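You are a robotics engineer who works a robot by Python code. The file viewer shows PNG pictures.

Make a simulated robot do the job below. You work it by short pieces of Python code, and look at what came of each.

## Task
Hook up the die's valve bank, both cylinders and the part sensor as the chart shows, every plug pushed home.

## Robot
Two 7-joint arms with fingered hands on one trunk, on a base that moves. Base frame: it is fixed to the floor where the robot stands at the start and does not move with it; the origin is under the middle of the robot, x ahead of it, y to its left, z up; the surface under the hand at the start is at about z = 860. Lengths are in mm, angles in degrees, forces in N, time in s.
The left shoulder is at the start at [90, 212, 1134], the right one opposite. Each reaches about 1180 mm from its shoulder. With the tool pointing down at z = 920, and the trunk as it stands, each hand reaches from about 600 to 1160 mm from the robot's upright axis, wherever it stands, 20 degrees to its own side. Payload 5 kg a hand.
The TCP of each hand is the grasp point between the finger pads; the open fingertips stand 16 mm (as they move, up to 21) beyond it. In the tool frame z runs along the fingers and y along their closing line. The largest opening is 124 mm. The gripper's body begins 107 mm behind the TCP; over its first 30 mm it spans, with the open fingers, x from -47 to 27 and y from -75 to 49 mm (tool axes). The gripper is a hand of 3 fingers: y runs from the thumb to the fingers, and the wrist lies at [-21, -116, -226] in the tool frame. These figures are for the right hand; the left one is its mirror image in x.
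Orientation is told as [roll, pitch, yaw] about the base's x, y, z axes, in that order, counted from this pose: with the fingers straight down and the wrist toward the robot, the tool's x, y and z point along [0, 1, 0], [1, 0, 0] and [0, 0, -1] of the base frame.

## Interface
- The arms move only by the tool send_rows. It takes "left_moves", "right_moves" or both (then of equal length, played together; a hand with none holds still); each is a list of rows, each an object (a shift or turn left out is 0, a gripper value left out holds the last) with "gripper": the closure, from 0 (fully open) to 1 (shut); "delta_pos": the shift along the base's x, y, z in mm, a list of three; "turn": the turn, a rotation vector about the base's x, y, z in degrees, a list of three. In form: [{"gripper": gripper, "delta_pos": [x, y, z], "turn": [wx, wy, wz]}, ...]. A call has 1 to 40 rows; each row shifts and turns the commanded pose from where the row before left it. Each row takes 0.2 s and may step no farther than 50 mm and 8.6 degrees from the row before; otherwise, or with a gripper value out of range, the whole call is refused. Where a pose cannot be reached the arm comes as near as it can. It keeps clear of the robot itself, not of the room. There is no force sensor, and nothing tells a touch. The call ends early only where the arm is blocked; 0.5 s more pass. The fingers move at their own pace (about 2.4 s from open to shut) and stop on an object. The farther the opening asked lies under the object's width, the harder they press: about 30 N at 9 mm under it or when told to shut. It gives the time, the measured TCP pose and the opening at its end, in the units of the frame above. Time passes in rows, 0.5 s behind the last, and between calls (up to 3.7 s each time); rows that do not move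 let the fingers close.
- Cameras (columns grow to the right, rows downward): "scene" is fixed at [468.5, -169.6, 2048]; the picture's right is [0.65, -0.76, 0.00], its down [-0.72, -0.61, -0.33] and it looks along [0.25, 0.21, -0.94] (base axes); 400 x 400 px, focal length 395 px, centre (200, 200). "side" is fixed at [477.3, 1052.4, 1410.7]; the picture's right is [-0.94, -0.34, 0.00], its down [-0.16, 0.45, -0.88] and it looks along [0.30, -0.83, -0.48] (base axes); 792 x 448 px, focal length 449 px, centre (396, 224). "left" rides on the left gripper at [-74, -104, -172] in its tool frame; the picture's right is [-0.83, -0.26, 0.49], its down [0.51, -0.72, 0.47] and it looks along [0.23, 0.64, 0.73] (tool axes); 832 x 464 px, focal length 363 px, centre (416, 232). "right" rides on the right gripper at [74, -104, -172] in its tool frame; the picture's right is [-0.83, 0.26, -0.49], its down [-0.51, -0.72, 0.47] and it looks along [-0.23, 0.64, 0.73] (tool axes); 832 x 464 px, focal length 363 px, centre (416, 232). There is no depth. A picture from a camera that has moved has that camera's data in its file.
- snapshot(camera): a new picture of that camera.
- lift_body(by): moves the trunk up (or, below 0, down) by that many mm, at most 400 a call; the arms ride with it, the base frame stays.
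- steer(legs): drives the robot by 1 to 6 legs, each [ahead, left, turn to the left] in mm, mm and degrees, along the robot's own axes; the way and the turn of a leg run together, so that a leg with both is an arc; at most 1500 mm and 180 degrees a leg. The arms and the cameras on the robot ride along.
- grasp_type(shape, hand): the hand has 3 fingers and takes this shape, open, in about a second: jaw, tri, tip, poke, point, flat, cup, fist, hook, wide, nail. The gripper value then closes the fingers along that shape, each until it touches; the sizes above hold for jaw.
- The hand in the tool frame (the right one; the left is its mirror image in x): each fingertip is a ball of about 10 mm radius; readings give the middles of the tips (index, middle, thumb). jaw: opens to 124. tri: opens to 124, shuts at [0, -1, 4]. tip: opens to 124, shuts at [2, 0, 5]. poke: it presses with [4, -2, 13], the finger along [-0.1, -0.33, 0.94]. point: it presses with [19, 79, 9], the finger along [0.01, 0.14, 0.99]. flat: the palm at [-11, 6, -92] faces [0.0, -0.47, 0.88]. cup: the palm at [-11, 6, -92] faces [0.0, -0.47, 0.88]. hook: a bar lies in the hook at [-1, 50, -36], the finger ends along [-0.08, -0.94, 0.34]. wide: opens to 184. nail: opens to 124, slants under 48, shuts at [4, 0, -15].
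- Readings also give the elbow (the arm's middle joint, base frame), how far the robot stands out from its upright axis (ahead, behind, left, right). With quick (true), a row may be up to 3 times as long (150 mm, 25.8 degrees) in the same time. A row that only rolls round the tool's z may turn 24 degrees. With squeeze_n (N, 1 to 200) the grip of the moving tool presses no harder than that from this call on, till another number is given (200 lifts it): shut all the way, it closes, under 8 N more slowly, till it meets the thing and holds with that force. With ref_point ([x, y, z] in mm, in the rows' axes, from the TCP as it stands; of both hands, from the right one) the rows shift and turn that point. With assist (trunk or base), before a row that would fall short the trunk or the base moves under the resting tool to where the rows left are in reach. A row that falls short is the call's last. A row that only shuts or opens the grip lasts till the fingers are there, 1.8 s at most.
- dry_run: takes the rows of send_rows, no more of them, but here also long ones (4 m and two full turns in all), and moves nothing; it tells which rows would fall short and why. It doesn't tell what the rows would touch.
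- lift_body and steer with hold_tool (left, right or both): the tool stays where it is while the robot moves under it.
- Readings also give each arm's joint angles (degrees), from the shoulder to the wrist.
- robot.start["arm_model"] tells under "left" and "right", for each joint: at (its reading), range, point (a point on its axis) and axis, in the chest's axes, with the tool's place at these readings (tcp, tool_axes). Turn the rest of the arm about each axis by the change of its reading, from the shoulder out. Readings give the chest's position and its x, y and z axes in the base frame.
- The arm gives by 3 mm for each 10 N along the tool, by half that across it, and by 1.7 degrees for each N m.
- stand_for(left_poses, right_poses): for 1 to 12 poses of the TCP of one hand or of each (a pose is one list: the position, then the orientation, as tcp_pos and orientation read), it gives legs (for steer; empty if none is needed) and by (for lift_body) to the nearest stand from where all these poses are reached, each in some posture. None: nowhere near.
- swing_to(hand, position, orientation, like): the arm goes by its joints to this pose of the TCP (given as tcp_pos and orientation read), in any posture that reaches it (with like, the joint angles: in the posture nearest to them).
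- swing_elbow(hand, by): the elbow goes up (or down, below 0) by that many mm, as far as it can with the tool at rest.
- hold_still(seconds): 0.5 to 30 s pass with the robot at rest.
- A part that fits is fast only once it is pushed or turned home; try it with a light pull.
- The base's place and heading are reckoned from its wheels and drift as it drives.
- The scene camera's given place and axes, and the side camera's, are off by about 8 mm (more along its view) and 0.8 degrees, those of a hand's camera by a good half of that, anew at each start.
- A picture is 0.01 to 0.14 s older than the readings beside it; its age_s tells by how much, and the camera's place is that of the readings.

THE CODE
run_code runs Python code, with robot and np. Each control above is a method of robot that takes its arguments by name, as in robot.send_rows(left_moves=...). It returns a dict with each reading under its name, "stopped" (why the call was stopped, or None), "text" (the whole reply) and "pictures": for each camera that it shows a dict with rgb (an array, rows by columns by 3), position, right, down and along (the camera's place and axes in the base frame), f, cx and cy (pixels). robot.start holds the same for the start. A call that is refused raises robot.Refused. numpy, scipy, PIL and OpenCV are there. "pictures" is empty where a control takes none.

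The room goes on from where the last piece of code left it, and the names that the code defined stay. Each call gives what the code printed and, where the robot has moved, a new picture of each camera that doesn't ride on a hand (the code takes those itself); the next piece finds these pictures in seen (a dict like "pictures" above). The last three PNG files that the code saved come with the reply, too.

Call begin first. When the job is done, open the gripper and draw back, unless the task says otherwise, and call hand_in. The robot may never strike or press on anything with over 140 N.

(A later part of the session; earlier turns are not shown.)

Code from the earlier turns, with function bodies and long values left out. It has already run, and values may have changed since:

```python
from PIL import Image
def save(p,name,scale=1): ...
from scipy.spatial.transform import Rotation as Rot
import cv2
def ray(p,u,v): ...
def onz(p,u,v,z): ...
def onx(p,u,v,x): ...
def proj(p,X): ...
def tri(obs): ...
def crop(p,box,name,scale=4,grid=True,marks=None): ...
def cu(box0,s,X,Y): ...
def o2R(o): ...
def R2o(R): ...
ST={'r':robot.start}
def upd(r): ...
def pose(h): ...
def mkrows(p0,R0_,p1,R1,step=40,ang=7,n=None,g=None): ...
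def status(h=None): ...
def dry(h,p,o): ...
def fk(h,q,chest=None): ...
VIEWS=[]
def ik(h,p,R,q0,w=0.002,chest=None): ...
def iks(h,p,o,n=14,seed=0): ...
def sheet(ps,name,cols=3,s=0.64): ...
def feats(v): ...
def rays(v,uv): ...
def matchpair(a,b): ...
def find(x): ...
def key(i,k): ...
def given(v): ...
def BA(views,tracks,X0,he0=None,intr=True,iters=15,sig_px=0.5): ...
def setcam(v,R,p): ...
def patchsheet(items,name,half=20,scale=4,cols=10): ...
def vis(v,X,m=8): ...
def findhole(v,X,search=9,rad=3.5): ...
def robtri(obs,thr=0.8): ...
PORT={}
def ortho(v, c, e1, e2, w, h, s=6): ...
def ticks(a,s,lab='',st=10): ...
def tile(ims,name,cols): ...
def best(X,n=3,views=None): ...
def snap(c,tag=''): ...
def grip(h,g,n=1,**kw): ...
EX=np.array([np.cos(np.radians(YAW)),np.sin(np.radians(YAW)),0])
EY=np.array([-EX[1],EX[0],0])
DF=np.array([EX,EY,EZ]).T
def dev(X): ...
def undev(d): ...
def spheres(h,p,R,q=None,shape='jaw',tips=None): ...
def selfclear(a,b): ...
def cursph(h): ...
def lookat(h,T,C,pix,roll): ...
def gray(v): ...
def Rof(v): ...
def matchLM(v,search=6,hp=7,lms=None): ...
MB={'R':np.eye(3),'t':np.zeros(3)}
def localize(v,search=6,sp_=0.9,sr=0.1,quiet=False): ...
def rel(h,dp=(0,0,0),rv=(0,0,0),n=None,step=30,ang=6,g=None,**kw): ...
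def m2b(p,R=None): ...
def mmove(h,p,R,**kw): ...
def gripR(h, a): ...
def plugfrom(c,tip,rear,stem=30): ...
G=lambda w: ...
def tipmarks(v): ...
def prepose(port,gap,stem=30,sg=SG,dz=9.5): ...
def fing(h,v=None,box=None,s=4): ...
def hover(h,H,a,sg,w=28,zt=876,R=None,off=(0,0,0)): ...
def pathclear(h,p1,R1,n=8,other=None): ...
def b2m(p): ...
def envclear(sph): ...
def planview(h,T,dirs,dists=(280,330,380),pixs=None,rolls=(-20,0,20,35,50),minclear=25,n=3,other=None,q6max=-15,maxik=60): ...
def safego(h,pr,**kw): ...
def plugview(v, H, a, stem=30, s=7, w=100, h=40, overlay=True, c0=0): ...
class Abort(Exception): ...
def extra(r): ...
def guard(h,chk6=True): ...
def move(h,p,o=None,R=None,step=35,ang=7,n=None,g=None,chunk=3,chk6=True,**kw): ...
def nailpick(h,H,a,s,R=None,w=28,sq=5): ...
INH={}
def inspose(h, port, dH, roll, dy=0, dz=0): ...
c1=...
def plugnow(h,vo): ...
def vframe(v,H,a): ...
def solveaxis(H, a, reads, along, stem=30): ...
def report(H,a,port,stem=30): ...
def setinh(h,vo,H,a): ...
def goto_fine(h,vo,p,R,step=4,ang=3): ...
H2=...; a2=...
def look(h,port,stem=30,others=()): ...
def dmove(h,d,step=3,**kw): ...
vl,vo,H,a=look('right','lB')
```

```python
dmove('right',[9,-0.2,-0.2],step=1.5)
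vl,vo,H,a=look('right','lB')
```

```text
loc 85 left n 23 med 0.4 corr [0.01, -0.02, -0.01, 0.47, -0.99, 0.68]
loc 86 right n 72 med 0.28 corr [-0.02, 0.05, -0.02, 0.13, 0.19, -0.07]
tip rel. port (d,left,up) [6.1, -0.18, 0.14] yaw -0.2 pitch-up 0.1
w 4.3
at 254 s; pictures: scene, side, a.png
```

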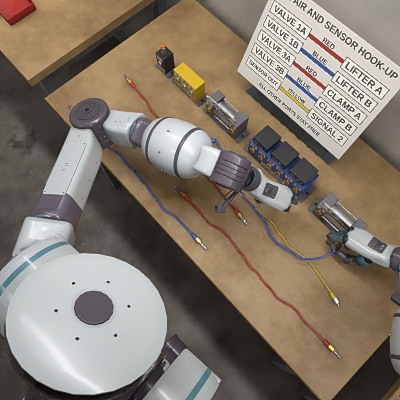

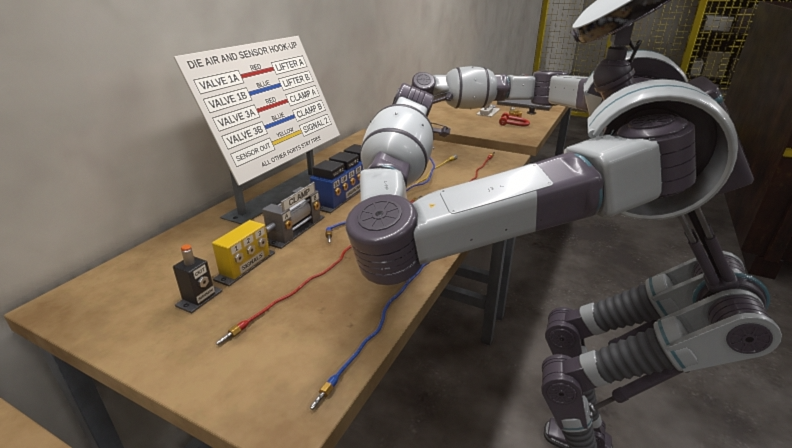

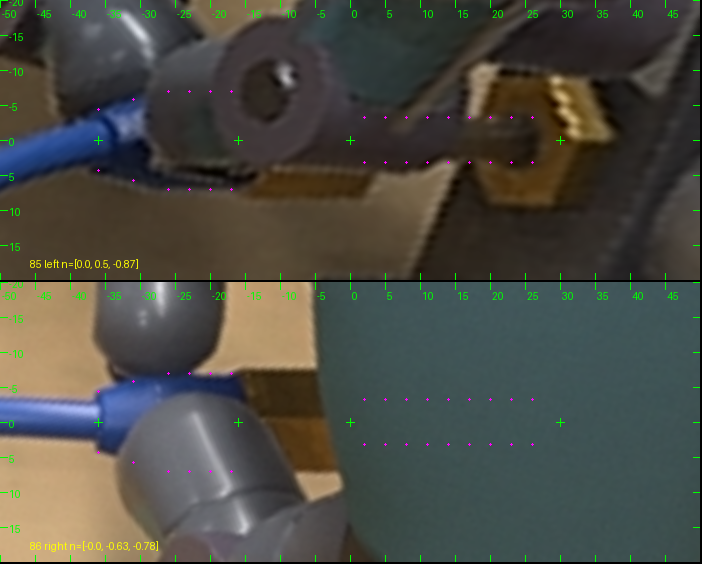

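```python
def tipd(h,port,stem,v=None):
    v=v or localize(snap(h),quiet=True);H,a=plugnow(h,v);return (H+a*stem-PORT[port])@DF,v
def push(h,port,stem,upto,stp=3,maxlag=1.8,cmd0=None):
    t,v=tipd(h,port,stem);cmd=t[0] if cmd0 is None else cmd0
    while cmd<upto-0.01:
        s=min(stp,upto-cmd);r=dmove(h,[s,0,0],step=1.5);cmd+=s;t,v=tipd(h,port,stem)
        print('cmd %.1f got'%cmd,np.round(t,1).tolist(),'w',r[h+'_gripper_width'],r[h+'_fingertips'][:2])
        if r.get('stopped') or cmd-t[0]>maxlag: break
    return cmd
cmd=push('right','lB',30,30)
vl,vo,H,a=look('right','lB');crop(vl,(330,20,490,140),'b.png',6)
```

```text
cmd 9.1 got [8.6, -0.8, 0.7] w 4.2 [[6.4, 11.1, -13.8], [-13.6, -3.1, -71.4]]
cmd 12.1 got [10.8, -0.0, 0.4] w 4.2 [[6.4, 11.1, -13.8], [-13.6, -3.1, -71.4]]
cmd 15.1 got [13.0, 0.3, 0.3] w 3.8 [[6.4, 11.1, -13.8], [-13.6, -3.1, -71.4]]
loc 91 left n 23 med 0.37 corr [0.02, -0.02, -0.02, 0.01, -1.2, 0.54]
loc 92 right n 72 med 0.31 corr [-0.07, 0.05, -0.03, 0.18, 0.33, 0.1]
tip rel. port (d,left,up) [12.96, 0.26, 0.35] yaw -0.1 pitch-up 0.1
w 3.8
at 256 s; pictures: scene, side, a.png, b.png
```

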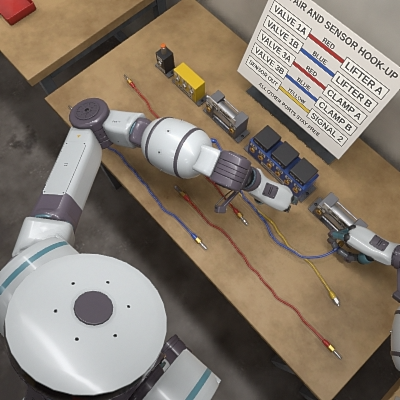

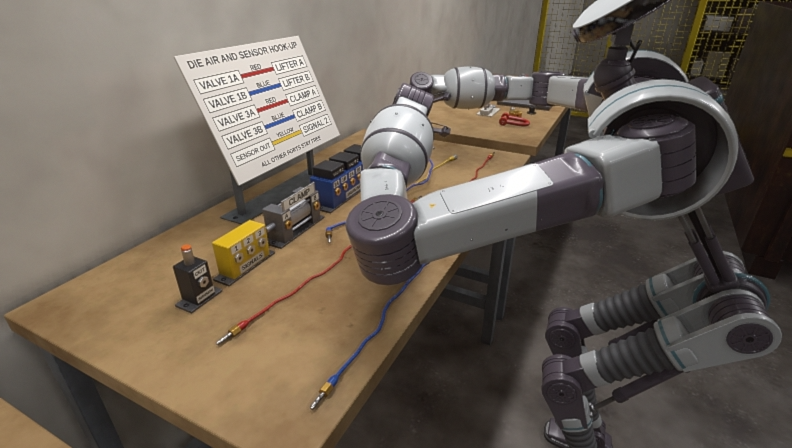

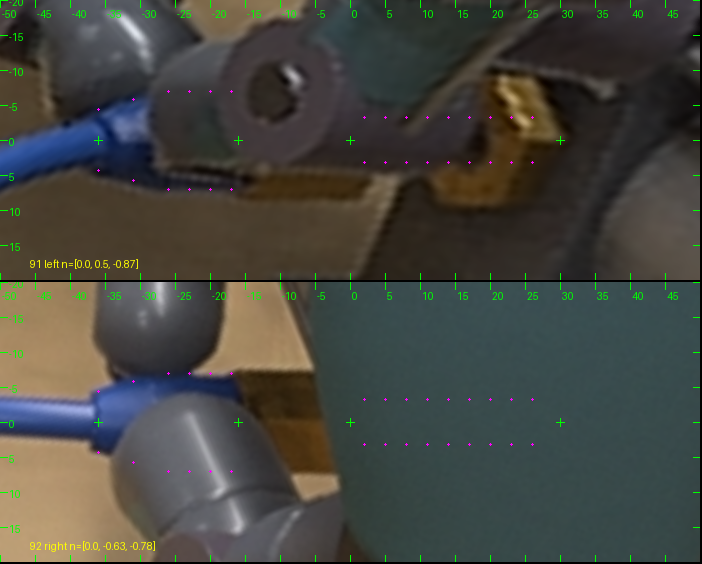

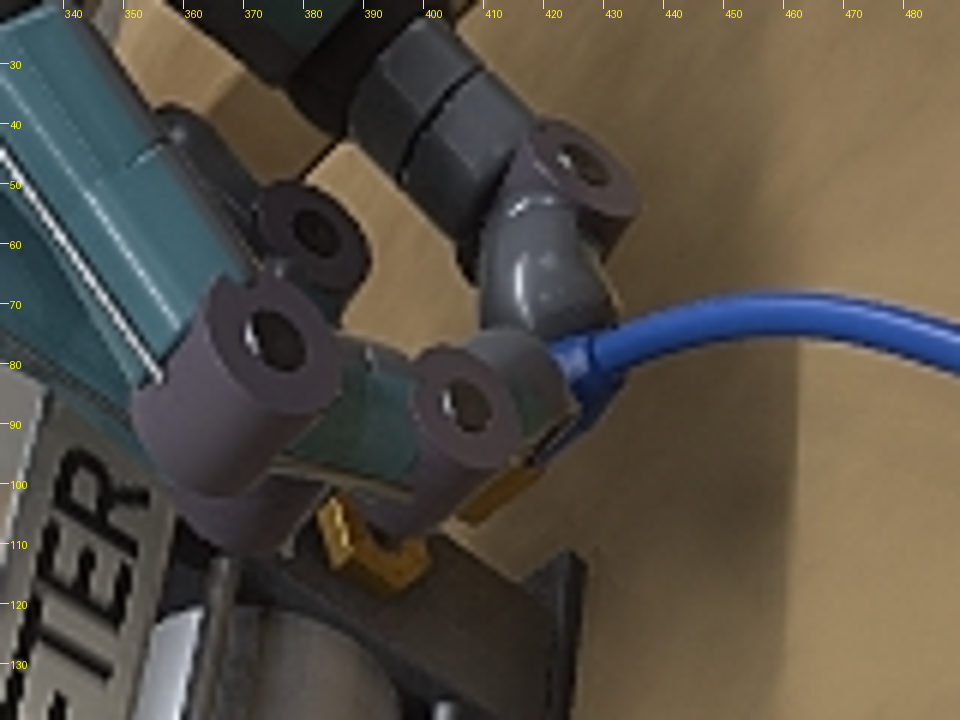

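```python
def colmap(img,col):
    f=img.astype(np.float32)+3;s=f.sum(2);r,g,b=f[...,0]/s,f[...,1]/s,f[...,2]/s
    m={'blue':(b-0.30)/0.2,'red':(r-0.47)/0.13,'yellow':(0.19-b)/0.1}[col]
    return np.clip(m,0,1)
REF={}
def rearpatch(h,v,w,hh,col):
    H,a=plugnow(h,v);return colmap(ortho(v,H-a*38,a,vframe(v,H,a),w,hh,8),col)
def setref(h,v,col): REF[h]=(rearpatch(h,v,9,13,col),col)
def slip(h,v):
    T,col=REF[h];S=rearpatch(h,v,29,23,col);C=cv2.matchTemplate(S,T,cv2.TM_SQDIFF);j,i=np.unravel_index(C.argmin(),C.shape)
    return np.array([i/8-10,j/8-5])
setref('right',VIEWS[84],'blue')
print([slip('right',VIEWS[i]).round(2).tolist() for i in (82,86,87,88,89,90,92)])
def push(h,port,stem,upto,stp=3,maxlag=1.8,cmd0=None):
    t,v=tipd(h,port,stem);cmd=t[0] if cmd0 is None else cmd0
    while cmd<upto-0.01:
        s=min(stp,upto-cmd);r=dmove(h,[s,0,0],step=1.5);cmd+=s;t,v=tipd(h,port,stem);sl=slip(h,v)
        print('cmd %.1f hand'%cmd,np.round(t,1).tolist(),'slip',sl.round(1).tolist(),'plug %.1f'%(t[0]+sl[0]),'w',r[h+'_gripper_width'])
        if r.get('stopped') or cmd-t[0]-sl[0]>maxlag: break
    return cmd
cmd=push('right','lB',30,26,stp=1.5,maxlag=6,cmd0=cmd)
vl,vo,H,a=look('right','lB')
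```

```text
[[0.0, 0.0], [0.0, 0.0], [0.0, 0.0], [0.0, -0.12], [-0.12, -0.12], [-0.62, 0.0], [-0.62, 0.0]]
cmd 16.6 hand [15.5, 0.3, 0.4] slip [-0.6, 0.1] plug 14.9 w 3.8
cmd 18.1 hand [16.5, 0.3, 0.4] slip [-0.6, 0.1] plug 15.9 w 3.8
cmd 19.6 hand [18.0, -0.1, 0.3] slip [-0.6, 0.1] plug 17.4 w 3.8
cmd 21.1 hand [18.7, 0.0, 0.5] slip [-0.6, 0.2] plug 18.0 w 3.7
cmd 22.6 hand [19.9, -0.5, 0.6] slip [-1.4, 0.2] plug 18.5 w 4.0
cmd 24.1 hand [21.0, -0.4, 0.6] slip [-1.9, 0.2] plug 19.1 w 4.0
cmd 25.6 hand [22.2, -0.1, 0.8] slip [-2.6, 0.2] plug 19.6 w 4.0
loc 101 left n 23 med 0.33 corr [0.02, -0.02, -0.04, 0.71, -0.99, 0.6]
loc 102 right n 69 med 0.31 corr [-0.03, 0.06, -0.0, -0.11, 0.17, -0.24]
tip rel. port (d,left,up) [22.23, -0.08, 0.83] yaw -0.1 pitch-up 0.2
w 4.0
at 259 s; pictures: scene, side, a.png
```

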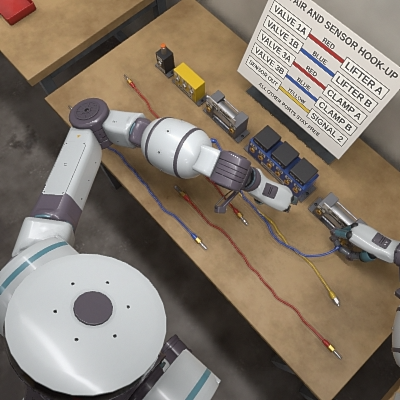

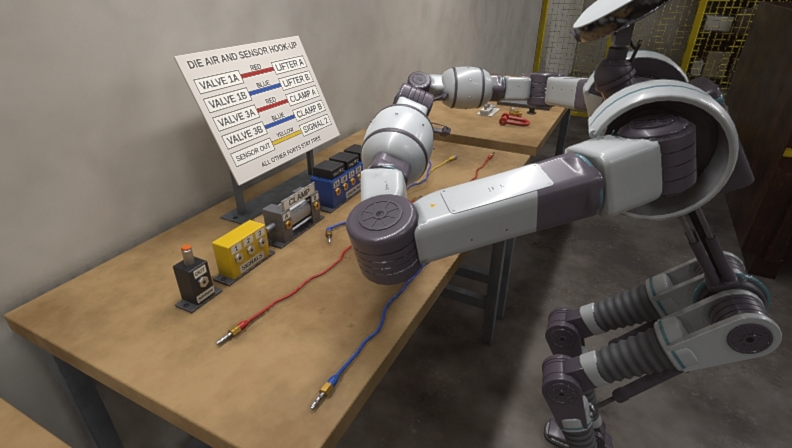

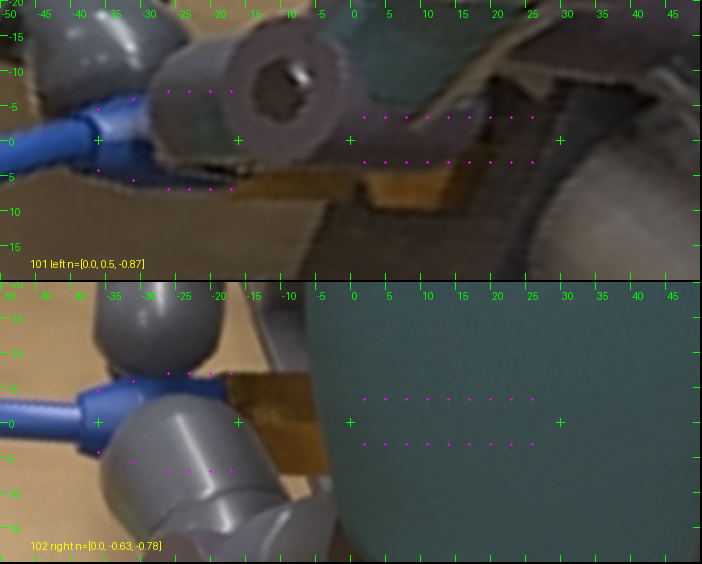

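```python
dmove('right',[-4.5,0,0],step=1.5);t,v=tipd('right','lB',30);print(t,slip('right',v))
grip('right',G(30),2)
Rr=pose('right')[1]
rel('right',-Rr[:,2]*30-EX*4,n=4);rel('right',[-20,-10,40],n=3)
vl=localize(snap('left'));vo=localize(snap('right'))
Hh=PORT['lB']-EX*10
tile([plugview(w,Hh,EX)[0] for w in (vl,vo)],'a.png',1);save(vo,'b.png')
```

```text
[21.4 -0.6  1. ] [-1.9  0.4]
loc 104 left n 29 med 0.28 corr [0.02, 0.01, 0.03, 0.41, -0.61, -0.32]
loc 105 right n 48 med 0.2 corr [-0.02, -0.05, -0.01, 0.24, 0.5, -0.09]
at 264 s; pictures: scene, side, a.png, b.png
```

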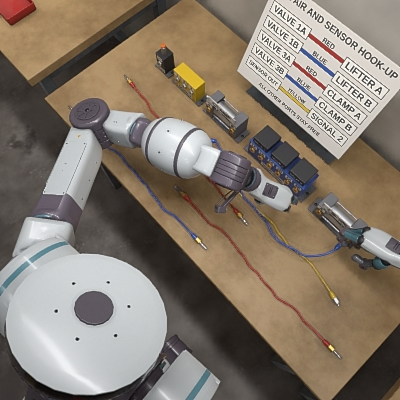

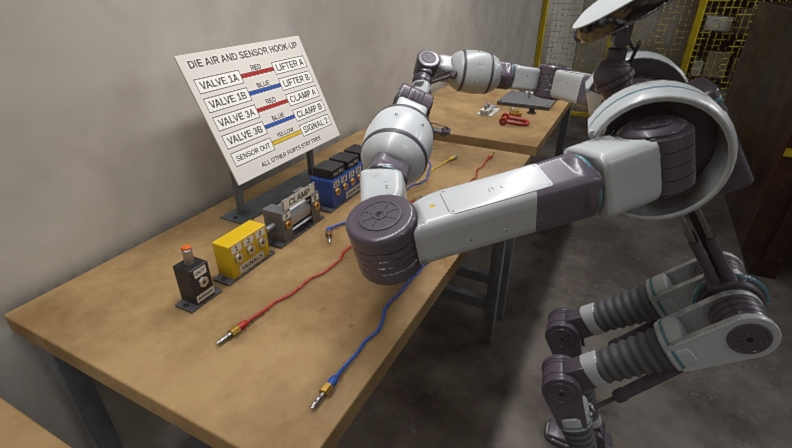

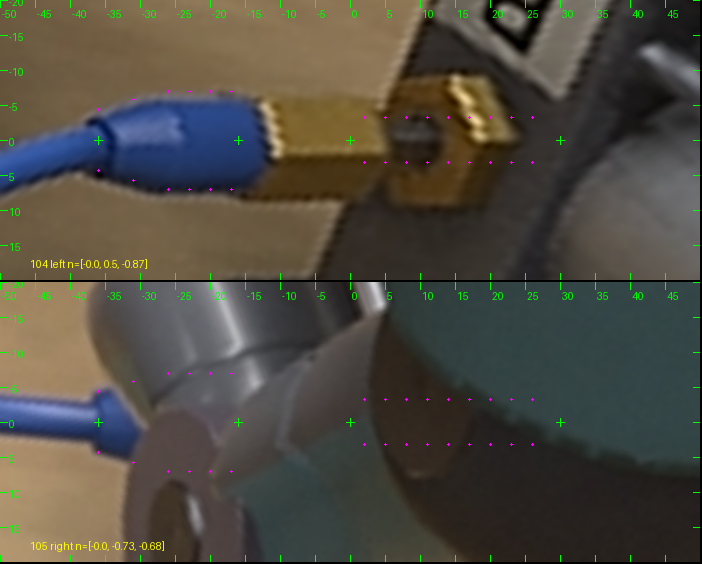

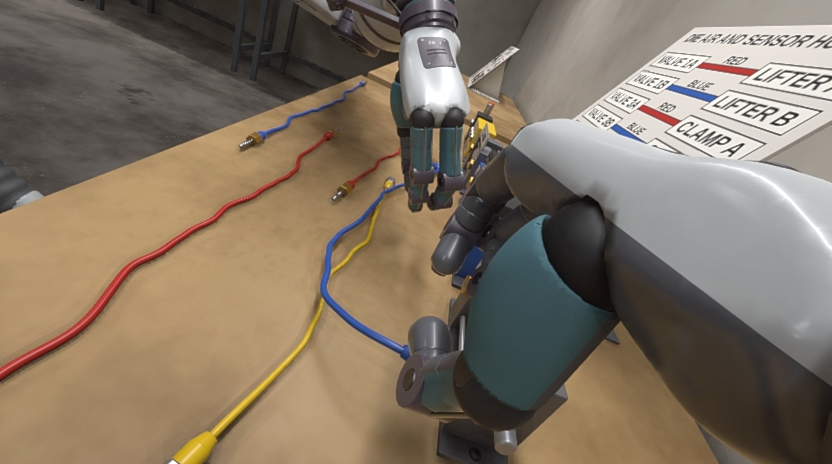

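```python
def tripose(h,Hp,s,roll,back,yoff=-2.0):
    sg=1 if h=='right' else -1
    R=Rot.from_rotvec(EX*np.radians(roll*sg)).as_matrix()@Rot.from_rotvec(EY*np.radians(-back)).as_matrix()@gripR(h,EX)
    p=Hp-EX*s-R@[0,yoff,3.8]
    INH[h]=(R.T@(Hp-p),R.T@EX)
    return p,R
upd(robot.grasp_type(shape='tri',hand='right'));grip('right',G(32),2)
p,R=tripose('right',PORT['lB']-EX*10.4,20,15,10)
mmove('right',p-R[:,2]*35,R,step=15);v=localize(snap('right'))
goto_fine('right',v,p-R[:,2]*8,R,step=8);v=localize(snap('right'));goto_fine('right',v,p,R)
vl,vo,H,a=look('right','lB');i0=Image.open('a.png').copy()
grip('right',1,3,squeeze_n=30)
vl,vo,H,a=look('right','lB');print(ST['r']['right_fingertips']);tile([i0,Image.open('a.png').copy()],'a.png',2)
```

```text
loc 106 right n 49 med 0.21 corr [0.05, 0.17, -0.02, -0.38, 0.71, 0.16]
loc 107 right n 84 med 0.17 corr [-0.03, 0.01, -0.0, -0.56, 0.57, -0.29]
loc 108 left n 22 med 0.37 corr [-0.02, 0.04, 0.02, 0.39, -0.39, -0.17]
loc 109 right n 89 med 0.16 corr [-0.03, 0.03, -0.01, 0.03, -0.23, 0.76]
tip rel. port (d,left,up) [19.29, -0.58, 0.09] yaw -0.3 pitch-up 0.4
w 33.2
loc 110 left n 22 med 0.43 corr [-0.02, 0.03, 0.03, 0.43, -0.43, -0.13]
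loc 111 right n 93 med 0.16 corr [-0.03, 0.0, -0.02, -0.1, -0.4, 0.56]
tip rel. port (d,left,up) [19.18, -0.98, 0.07] yaw -0.3 pitch-up 0.4
w 13.8
[[12.0, 13.9, 4.3], [-11.9, 15.2, 3.9], [-0.6, -16.9, 2.3]]
at 272 s; pictures: scene, side, a.png
```

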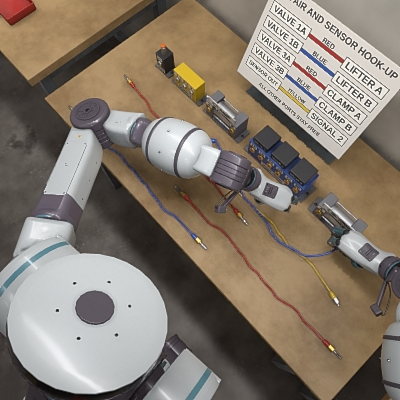

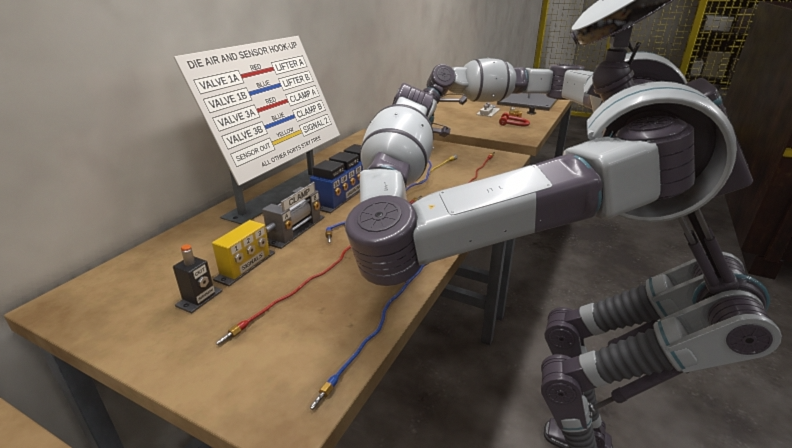

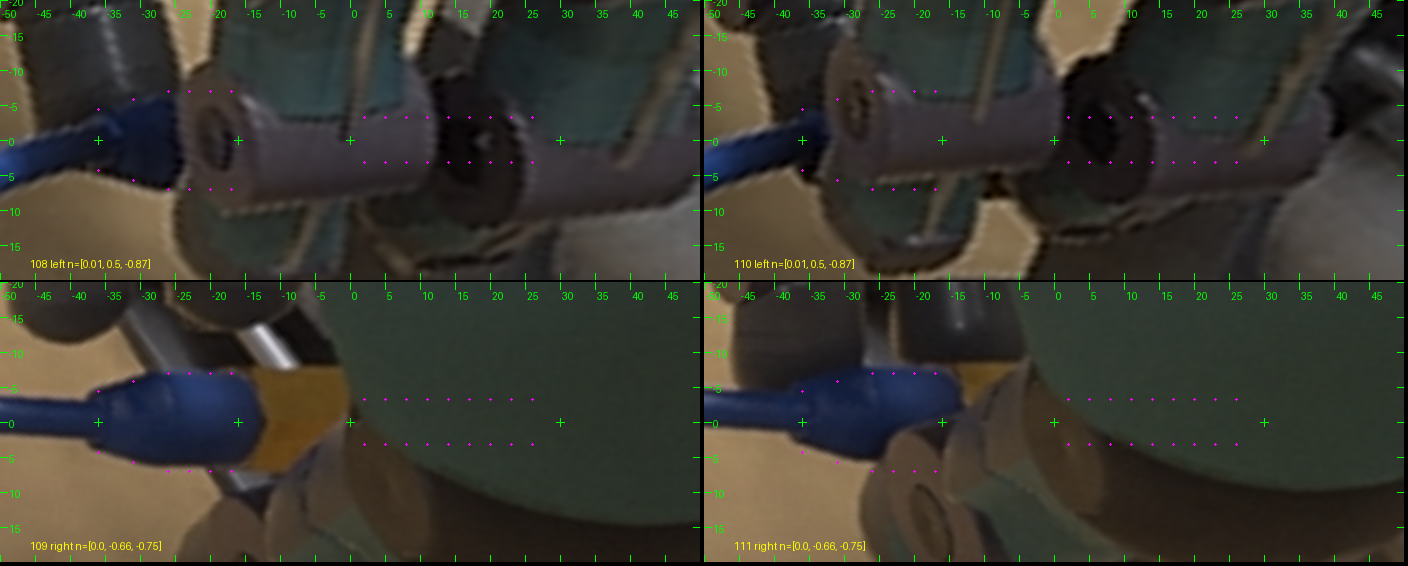

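```python
setref('right',vo,'blue')
cmd=push('right','lB',30,36,stp=1.5,maxlag=7.5)
vl,vo,H,a=look('right','lB');print(ST['r']['right_fingertips'])
```

```text
cmd 20.7 hand [19.3, -0.6, 0.2] slip [0.0, 0.5] plug 19.3 w 10.7
cmd 22.2 hand [19.6, -0.5, 0.4] slip [-0.5, 0.4] plug 19.1 w 10.0
cmd 23.7 hand [19.8, -0.4, 0.6] slip [-0.6, 0.4] plug 19.2 w 9.9
cmd 25.2 hand [20.8, -0.4, 0.9] slip [-1.0, 0.4] plug 19.8 w 9.9
cmd 26.7 hand [21.1, -0.1, 0.6] slip [-1.0, 0.6] plug 20.1 w 9.9
cmd 28.2 hand [24.0, -0.2, 0.8] slip [-0.8, 0.6] plug 23.2 w 9.9
cmd 29.7 hand [25.1, 0.1, 0.5] slip [-0.9, 0.8] plug 24.2 w 9.9
cmd 31.2 hand [26.9, 0.1, 0.8] slip [-0.5, 0.6] plug 26.4 w 10.1
cmd 32.7 hand [28.4, -0.2, 1.1] slip [-0.6, 0.6] plug 27.8 w 10.0
cmd 34.2 hand [30.5, -0.1, 0.6] slip [-0.4, 0.6] plug 30.1 w 10.1
cmd 35.7 hand [30.6, -0.2, 0.8] slip [-0.6, 0.8] plug 30.0 w 10.1
cmd 36.0 hand [30.7, -0.1, 0.8] slip [-0.5, 0.8] plug 30.2 w 10.1
loc 125 left n 19 med 0.41 corr [-0.03, -0.03, -0.03, -0.01, -1.07, 0.48]
loc 126 right n 98 med 0.17 corr [0.0, 0.01, -0.01, -0.14, 0.73, 0.22]
tip rel. port (d,left,up) [30.67, -0.14, 0.75] yaw 0.0 pitch-up 0.2
w 10.1
[[12.6, 12.8, 5.2], [-12.8, 12.9, 3.7], [0.1, -16.9, 3.0]]
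at 278 s; pictures: scene, side, a.png
```

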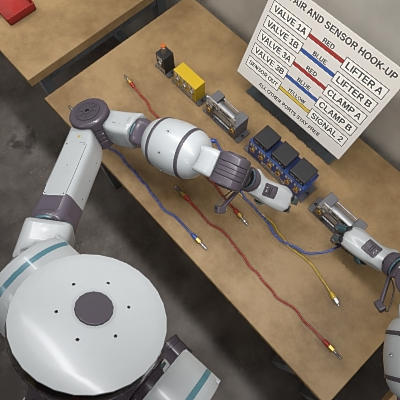

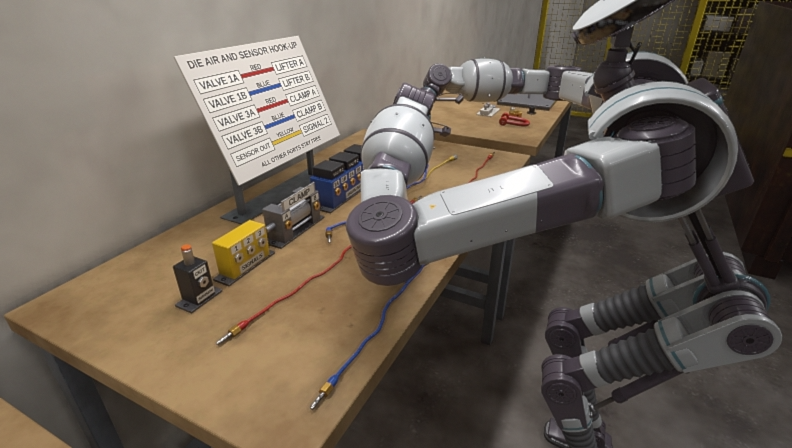

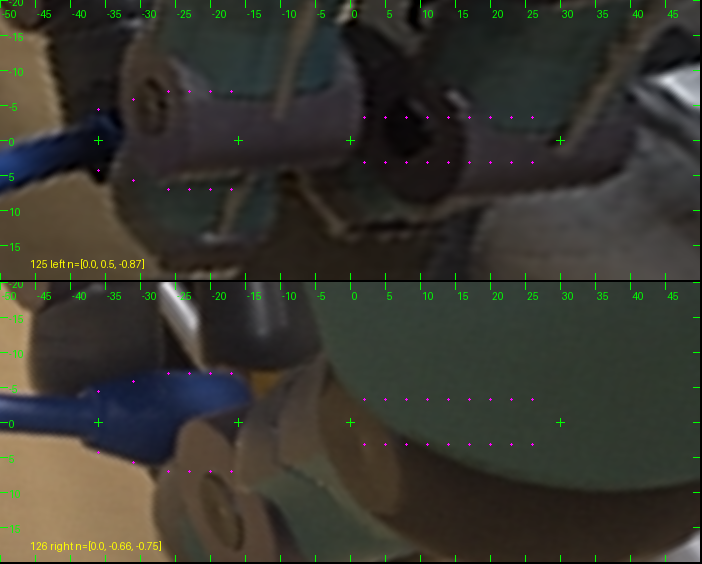

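```python
def stepto(h,port,stem,cmd,to):
    r=dmove(h,[to-cmd,0,0],step=1.5);t,v=tipd(h,port,stem);sl=slip(h,v)
    print('cmd %.1f hand'%to,np.round(t,1).tolist(),'slip',sl.round(1).tolist(),'plug %.1f'%(t[0]+sl[0]),'w',r[h+'_gripper_width']);return to
for to in (37.5,30,27,35,30.5): cmd=stepto('right','lB',30,cmd,to)
def release(h,w=32,up=35):
    grip(h,G(w),2);Rr=pose(h)[1]
    rel(h,-Rr[:,2]*up-MB['R'].T@EX*5,n=4)
release('right');rel('right',[-25,-30,40],n=3)
vl=localize(snap('left'));vo=localize(snap('right'))
tile([plugview(w,PORT['lB'],EX)[0] for w in (vl,vo)],'a.png',1)
```

```text
cmd 37.5 hand [31.0, -0.2, 0.7] slip [-0.6, 0.8] plug 30.4 w 10.1
cmd 30.0 hand [29.9, -0.1, 0.9] slip [0.1, 0.6] plug 30.0 w 10.2
cmd 27.0 hand [29.1, -0.4, 0.9] slip [0.6, 0.6] plug 29.7 w 10.1
cmd 35.0 hand [30.7, -0.1, 0.8] slip [-0.8, 0.9] plug 30.0 w 10.1
cmd 30.5 hand [30.0, -0.3, 0.9] slip [0.0, 0.8] plug 30.0 w 10.2
loc 132 left n 29 med 0.3 corr [0.08, -0.03, -0.01, 1.02, -1.33, 0.12]
loc 133 right n 20 med 0.38 corr [0.1, 0.06, -0.02, 0.37, 0.58, 0.3]
at 287 s; pictures: scene, side, a.png
```

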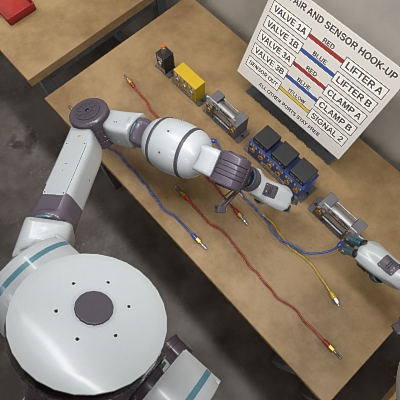

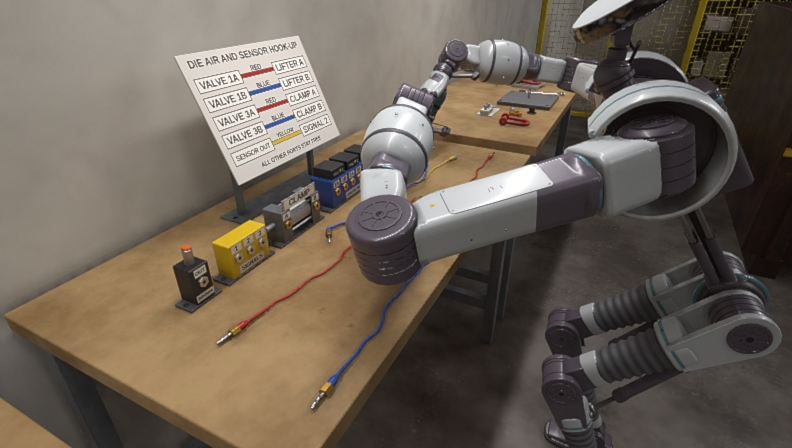

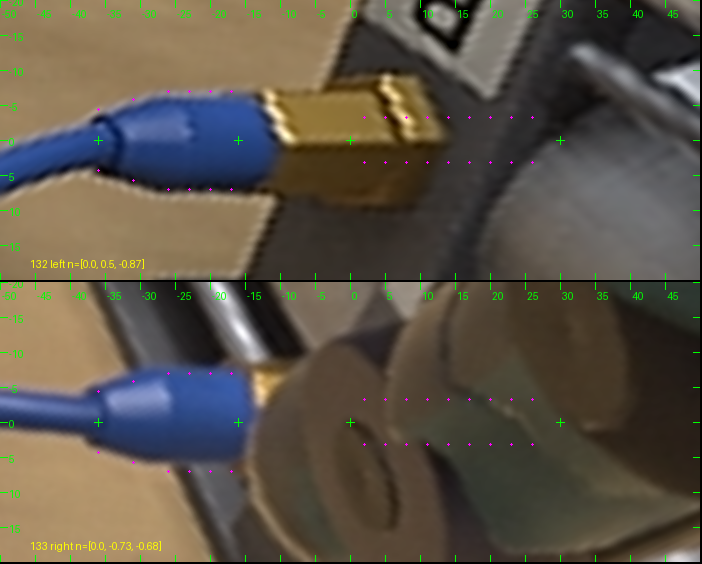

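```python
move('right',[830,-380,1020],[0,0,60]);grip('right',G(20),1)
rel('left',[-20,30,80],n=3)
move('left',[880,180,990],[0,0,-20])
upd(robot.grasp_type(shape='nail',hand='left'));r=grip('left',G(28),3);print(r['left_fingertips'])
v=localize(snap('left'));save(v,'b.png')
c=np.array([930,200,867.])
tile([ticks(ortho(v,c,[0,-1,0],[-1,0,0],160,120,5),5)],'a.png',1);status()
```

```text
[[-4.4, 23.8, -14.0], [12.9, -3.4, -56.8], [-3.2, -25.3, -16.0]]
loc 134 left n 218 med 0.1 corr [0.06, 0.02, 0.03, 0.13, 0.27, 0.57]
left [880.5, 179.8, 990.2] [0.1, 0.4, -20.0] w 28.1 q [107.6, 59.3, -59.8, 126.8, 67.4, -81.5, 43.6] elbow [575.3, 605.0, 1080.2]
right [831.0, -380.0, 1020.9] [0.2, 0.0, 60.0] w 19.0 q [112.6, 82.1, -63.9, 113.0, 112.7, -72.0, -29.3] elbow [407.5, -684.9, 1131.7]
t 298.1 base [220.6, 1.0, 0.1] chest [294.2, 0.9, 1148.1]
at 298 s; pictures: scene, side, b.png, a.png
```

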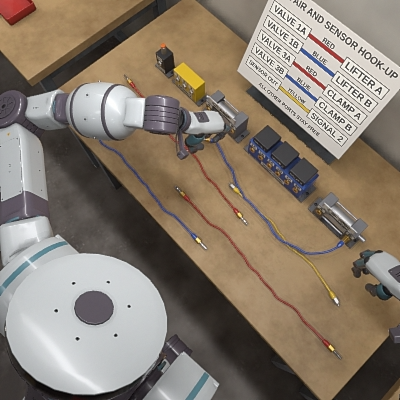

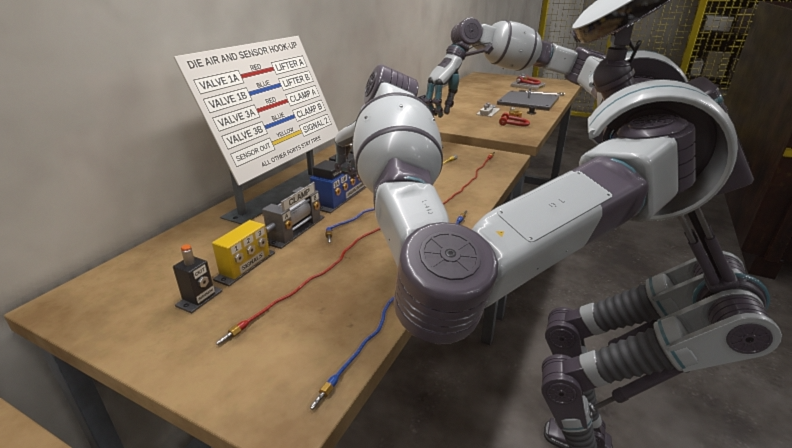

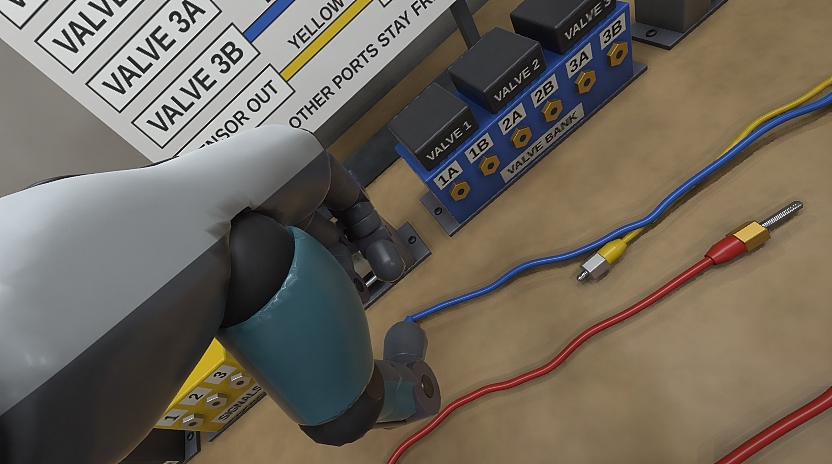

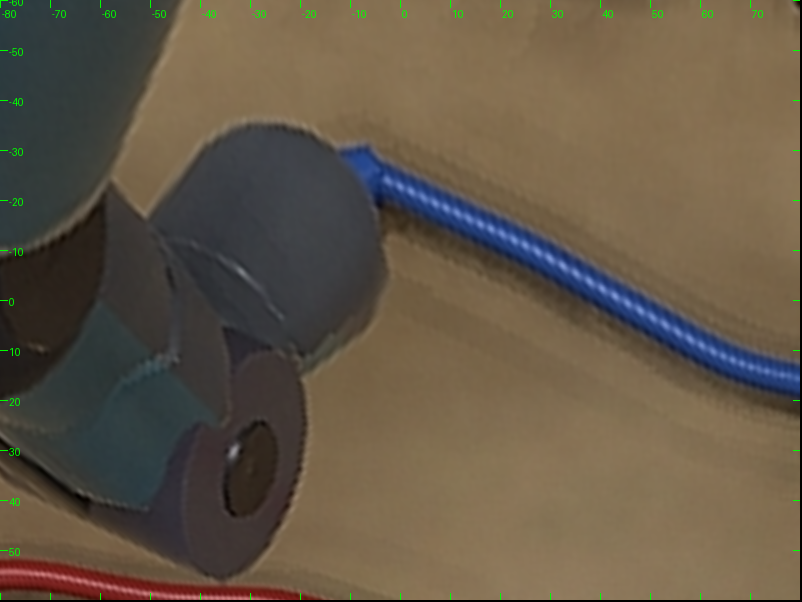

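```python
def topview(v,c,w=130,h=100,s=5): return ticks(ortho(v,c,[0,-1,0],[-1,0,0],w,h,s),s,str(v['id']))
move('left',[900,270,980],[0,0,-10]);v1=localize(snap('left'))
move('left',[930,290,960],[0,0,-35]);v2=localize(snap('left'))
c=np.array([945,225,867.])
tile([topview(v1,c),topview(v2,c)],'a.png',2);save(v2,'b.png')
```

```text
loc 135 left n 89 med 0.25 corr [-0.04, 0.04, 0.08, -0.03, 0.32, 0.07]
loc 136 left n 128 med 0.17 corr [-0.01, 0.09, -0.11, 0.7, 0.14, 0.33]
at 301 s; pictures: scene, side, a.png, b.png
```

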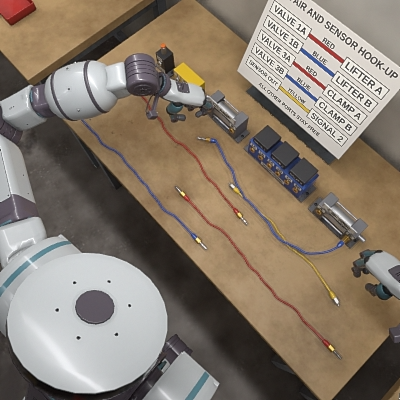

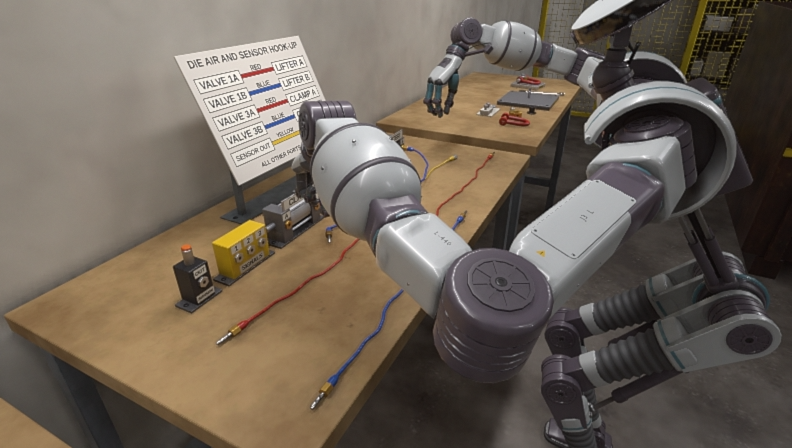

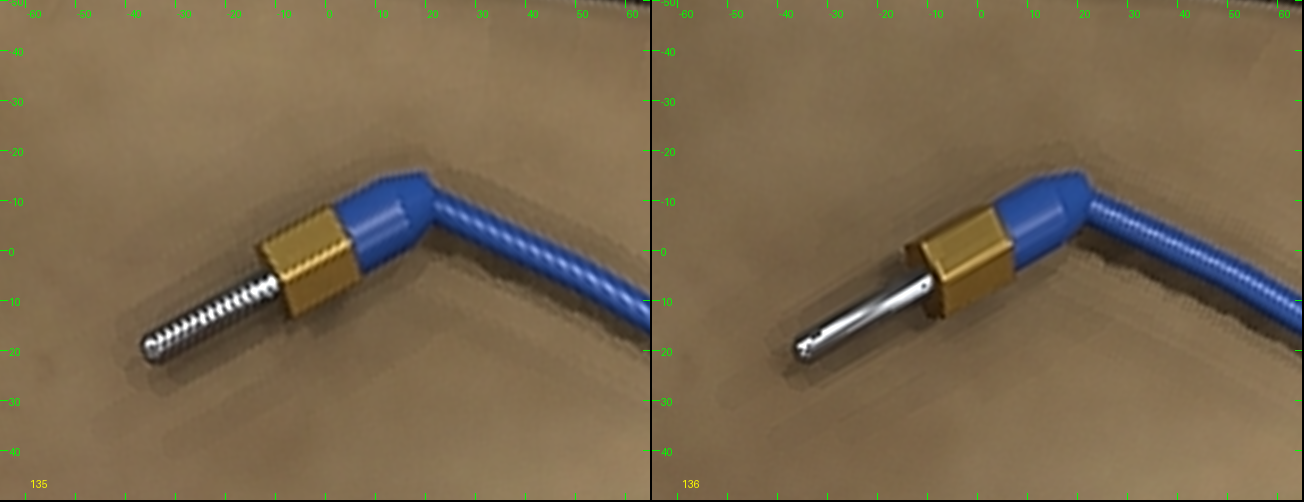

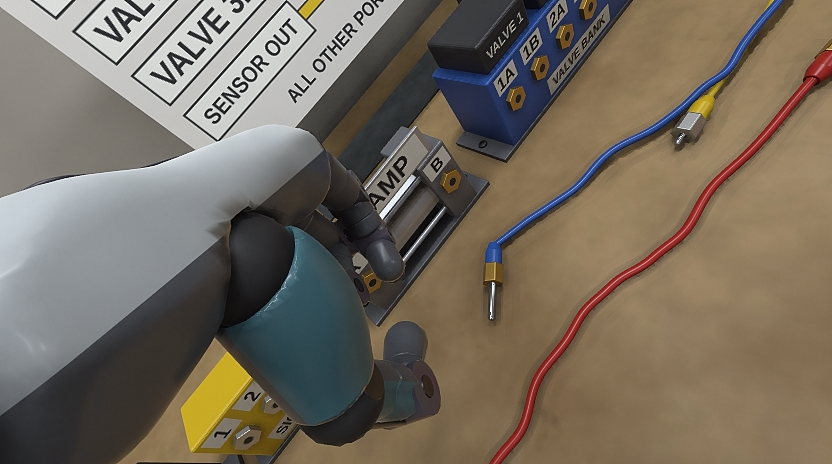

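```python
H,a=plugfrom(c,(-36.5,20.5),(20,-12.5))
def drag(h,H,a,s,dxy,dyaw=0,w=26,sq=10):
    if ST['r'][h+'_shape']!='tip': upd(robot.grasp_type(shape='tip',hand=h))
    grip(h,G(w),2)
    Rg=gripR(h,a);Pg=H-a*s;Pg[2]=877.3
    mmove(h,Pg+[0,0,60],Rg);mmove(h,Pg+[0,0,25],Rg,step=12)
    v=localize(snap(h));rel(h,MB['R'].T@(Pg-v['mtcp']),n=5)
    r=grip(h,1,2,squeeze_n=sq);print('drag grip',r[h+'_gripper_width'])
    rel(h,MB['R'].T@np.array([dxy[0],dxy[1],0.3]),rv=[0,0,dyaw],step=6,ang=4)
    grip(h,G(w+2),2);rel(h,[0,0,65],n=3)
def tonail(h,w=28):
    upd(robot.grasp_type(shape='nail',hand=h));grip(h,G(w),3)
q,e=ik('left',np.array([943,228,877.]),gripR('left',a),np.array(ST['r']['left_joint angles']));print(q,e)
move('left',[915,260,990],[0,0,10])
drag('left',H,a,8,(-24,-14),-4)
move('left',[880,250,980],[0,0,-5]);tonail('left');v=localize(snap('left'))
c=np.array([920,205,867.]);tile([topview(v,c,160,150)],'a.png',1);status('left')
```

```text
len 65.4 H [939.5 235.8 867. ] dir 120.3
[  97.3   50.4  -62.1  120.    40.6 -103.8   84.9] 0.0005507932163205999
loc 137 left n 21 med 0.48 corr [0.0, -0.05, 0.06, -0.01, -0.39, 0.57]
drag grip 11.2
loc 138 left n 95 med 0.22 corr [-0.03, 0.09, 0.03, 0.42, 0.42, 0.03]
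left [880.1, 250.2, 980.3] [-0.1, 0.2, -5.0] w 28.3 q [107.3, 66.0, -60.1, 127.9, 63.9, -83.6, 53.3] elbow [527.7, 635.1, 1086.3]
t 322.9 base [220.6, 1.0, 0.1] chest [294.5, -1.0, 1141.4]
at 323 s; pictures: scene, side, a.png
```

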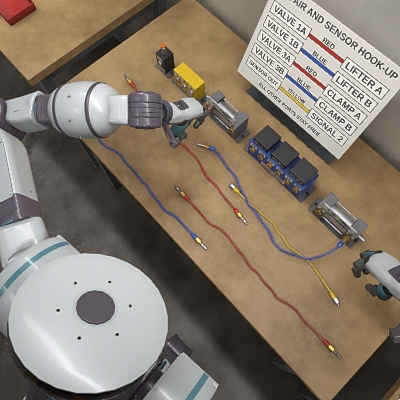

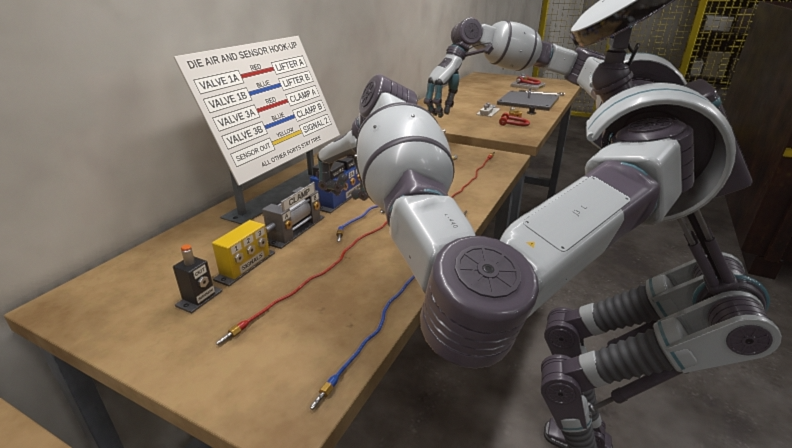

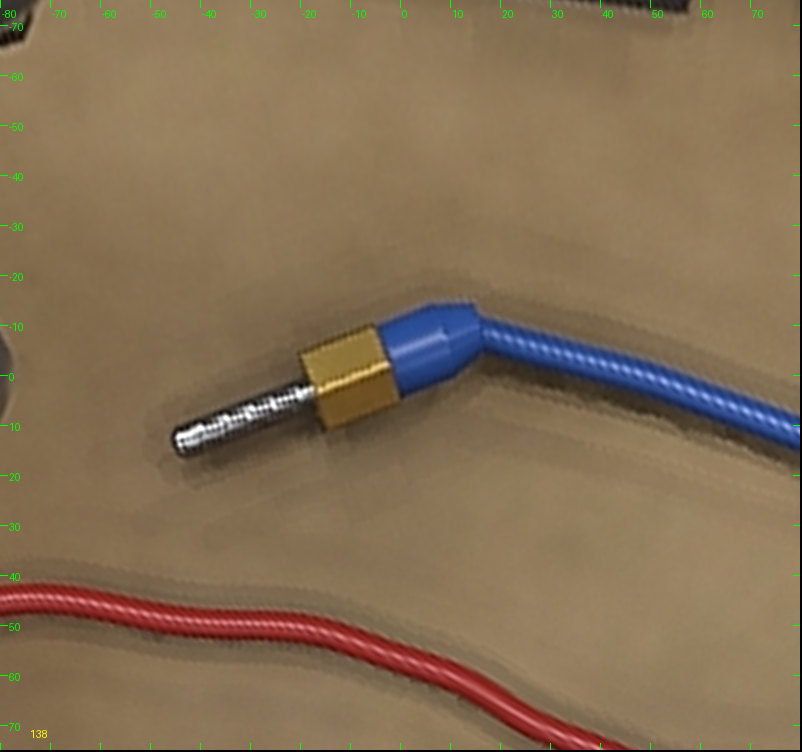

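```python
H,a=plugfrom(c,(-45.5,14),(15.8,-10.3))
def firm(h,ims,sqs=(10,16,20)):
    for s in sqs:
        grip(h,1,2,squeeze_n=s);upd(robot.hold_still(seconds=1))
    ims.append(fing(h));tile(ims,'a.png',4)
ims=nailpick('left',H,a,20);firm('left',ims)
```

```text
len 65.9 H [917.  222.6 867. ] dir 111.6
  elbow raised left [ 606.5  575.9 1029.7] -> [612.4, 580.5, 1097.8]
loc 139 left n 31 med 0.51 corr [-0.02, -0.06, 0.09, 0.18, -0.04, 0.26]
hover [ 0.2  0.1 22.8] [ 0.2 -0.1  0.1] 28.7
last [-0.1 -0.6 -5.8]
 t 328.8 tcp [923.5 208.4 854.8] read [923.9, 207.9, 854.3] w 29.4 [[-4.8, 23.6, -14.9], [13.0, -3.8, -56.1], [-2.7, -24.7, -16.0]]
 t 330.3 tcp [923.1 207.9 854.3] read [924.8, 207.3, 854.2] w 13.3 [[-6.2, 13.5, -15.6], [12.9, -5.4, -62.0], [-2.7, -17.5, -16.8]]
 t 331.2 tcp [923.3 207.7 867.1] read [923.4, 207.9, 866.5] w 8.9 [[-5.7, 13.7, -13.6], [13.2, -3.7, -69.9], [-2.6, -17.8, -16.3]]
 t 336.4 tcp [923.4 207.8 866.6] read [923.4, 208.0, 866.0] w 5.2 [[-5.7, 11.5, -14.3], [12.8, -2.8, -71.6], [-3.5, -16.7, -15.2]]
at 336 s; pictures: scene, side, a.png
```

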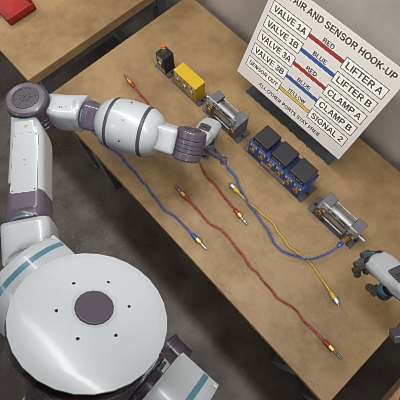

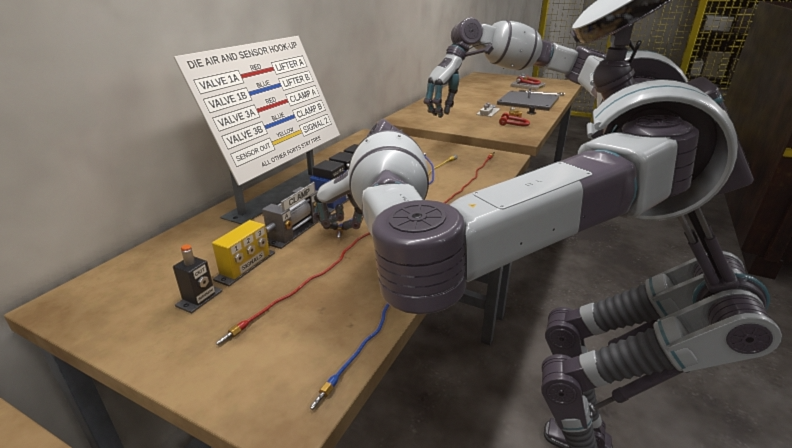

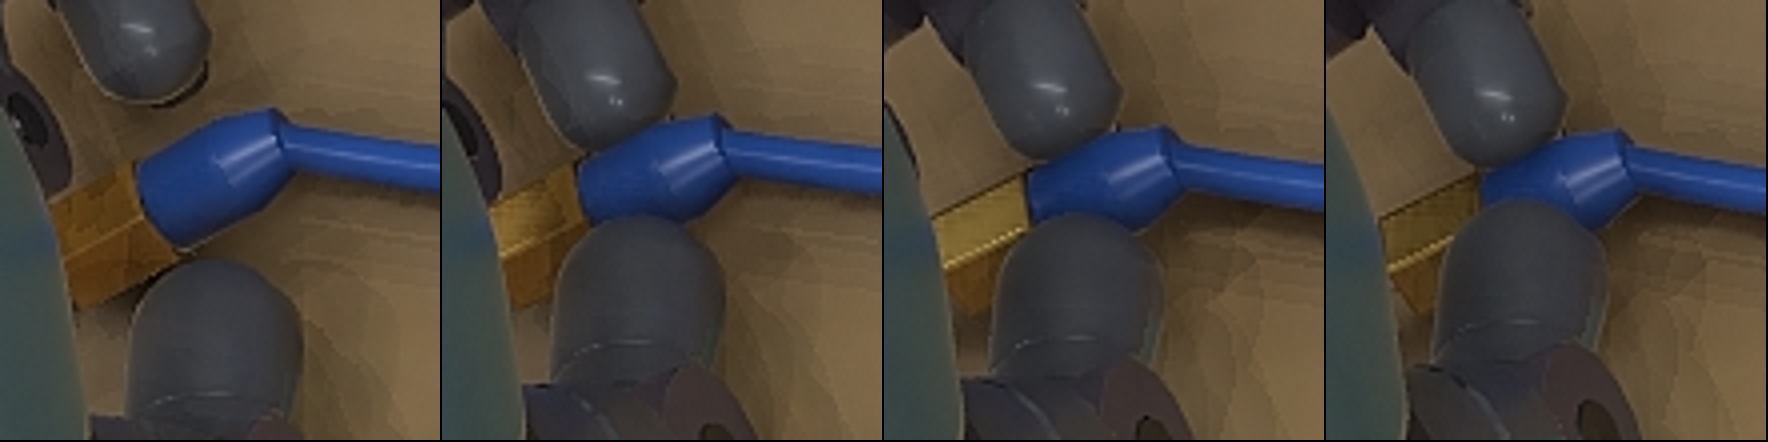

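```python
INH['left']=(np.array([15.5,-2.3,-11.0]),np.array([0.98,0,-0.19]))
rel('left',[-5,0,24],n=3)
mmove('left',undev([-115,50,892]),o2R([0,0,-35]),step=9,ang=4.5);ims=[fing('left')]
mmove('left',undev([-115,-30,895]),o2R([0,0,-90]),step=9,ang=4.5);ims.append(fing('left'))
mmove('left',*inspose('left','v1B',55,25),step=8,ang=4);ims.append(fing('left'));tile(ims,'a.png',3);status()
def obsplan(o,port,dH=45,**kw):
    kw.setdefault('dirs',[(60,30),(65,25),(70,30),(55,25),(70,35),(65,35),(60,20)]);kw.setdefault('dists',(300,330,360));kw.setdefault('rolls',(0,10,20,30));kw.setdefault('n',4)
    return planview(o,PORT[port]-EX*dH,q6max=-38,maxik=100,**kw)
c1=obsplan('right','v1B')
```

```text
t 341.0 tcp [877.4 148.9 891.7] read [878.2, 148.4, 892.2] w 4.0 [[-5.5, 10.8, -13.4], [12.8, -2.8, -71.6], [-5.6, -16.0, -15.1]]
 t 344.4 tcp [866.3  71.4 892.7] read [865.9, 72.4, 892.9] w 4.2 [[-5.5, 10.8, -13.4], [12.8, -2.8, -71.6], [-4.3, -16.9, -15.2]]
 t 346.4 tcp [907.   52.9 903.8] read [905.7, 51.8, 904.3] w 4.3 [[-5.6, 11.1, -13.9], [12.8, -2.8, -71.6], [-4.3, -16.9, -15.2]]
left [905.7, 51.8, 904.3] [-11.2, -25.2, -97.3] w 4.3 q [105.2, 45.0, -72.9, 92.0, 135.8, -68.0, -61.7] elbow [656.2, 524.4, 1030.5]
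right [831.9, -379.9, 1021.3] [0.2, 0.0, 59.9] w 19.0 q [115.4, 82.2, -66.5, 113.0, 113.1, -71.9, -29.4] elbow [407.8, -681.3, 1131.7]
t 346.4 base [220.6, 1.0, 0.1] chest [294.6, -0.7, 1144.6]
0 (55, 25, 360, (331, 110), 0) [ 873. -151.  920.] [  2. -14.  38.] [ 97.  67. -63. 130.  63. -50.  29.] [ 25. 127.] path (25, 127, np.float64(0.0))
1 (60, 30, 360, (401, 80), 0) [ 873. -155.  921.] [ 0. -1. 52.] [110.  62. -72. 122.  82. -61.   9.] [ 28. 119.] path (28, 119, np.float64(0.0))
2 (55, 25, 360, (401, 80), 20) [ 884. -157.  932.] [-18.  -4.  57.] [106.  62. -68. 129.  64. -61.   7.] [ 31. 117.] path (31, 117, np.float64(0.0))
3 (60, 30, 360, (501, 80), 20) [ 881. -160.  926.] [-15.  12.  72.] [116.  56. -76. 121.  81. -72. -13.] [ 29. 109.] path (29, 109, np.float64(0.0))
at 346 s; pictures: scene, side, a.png
```

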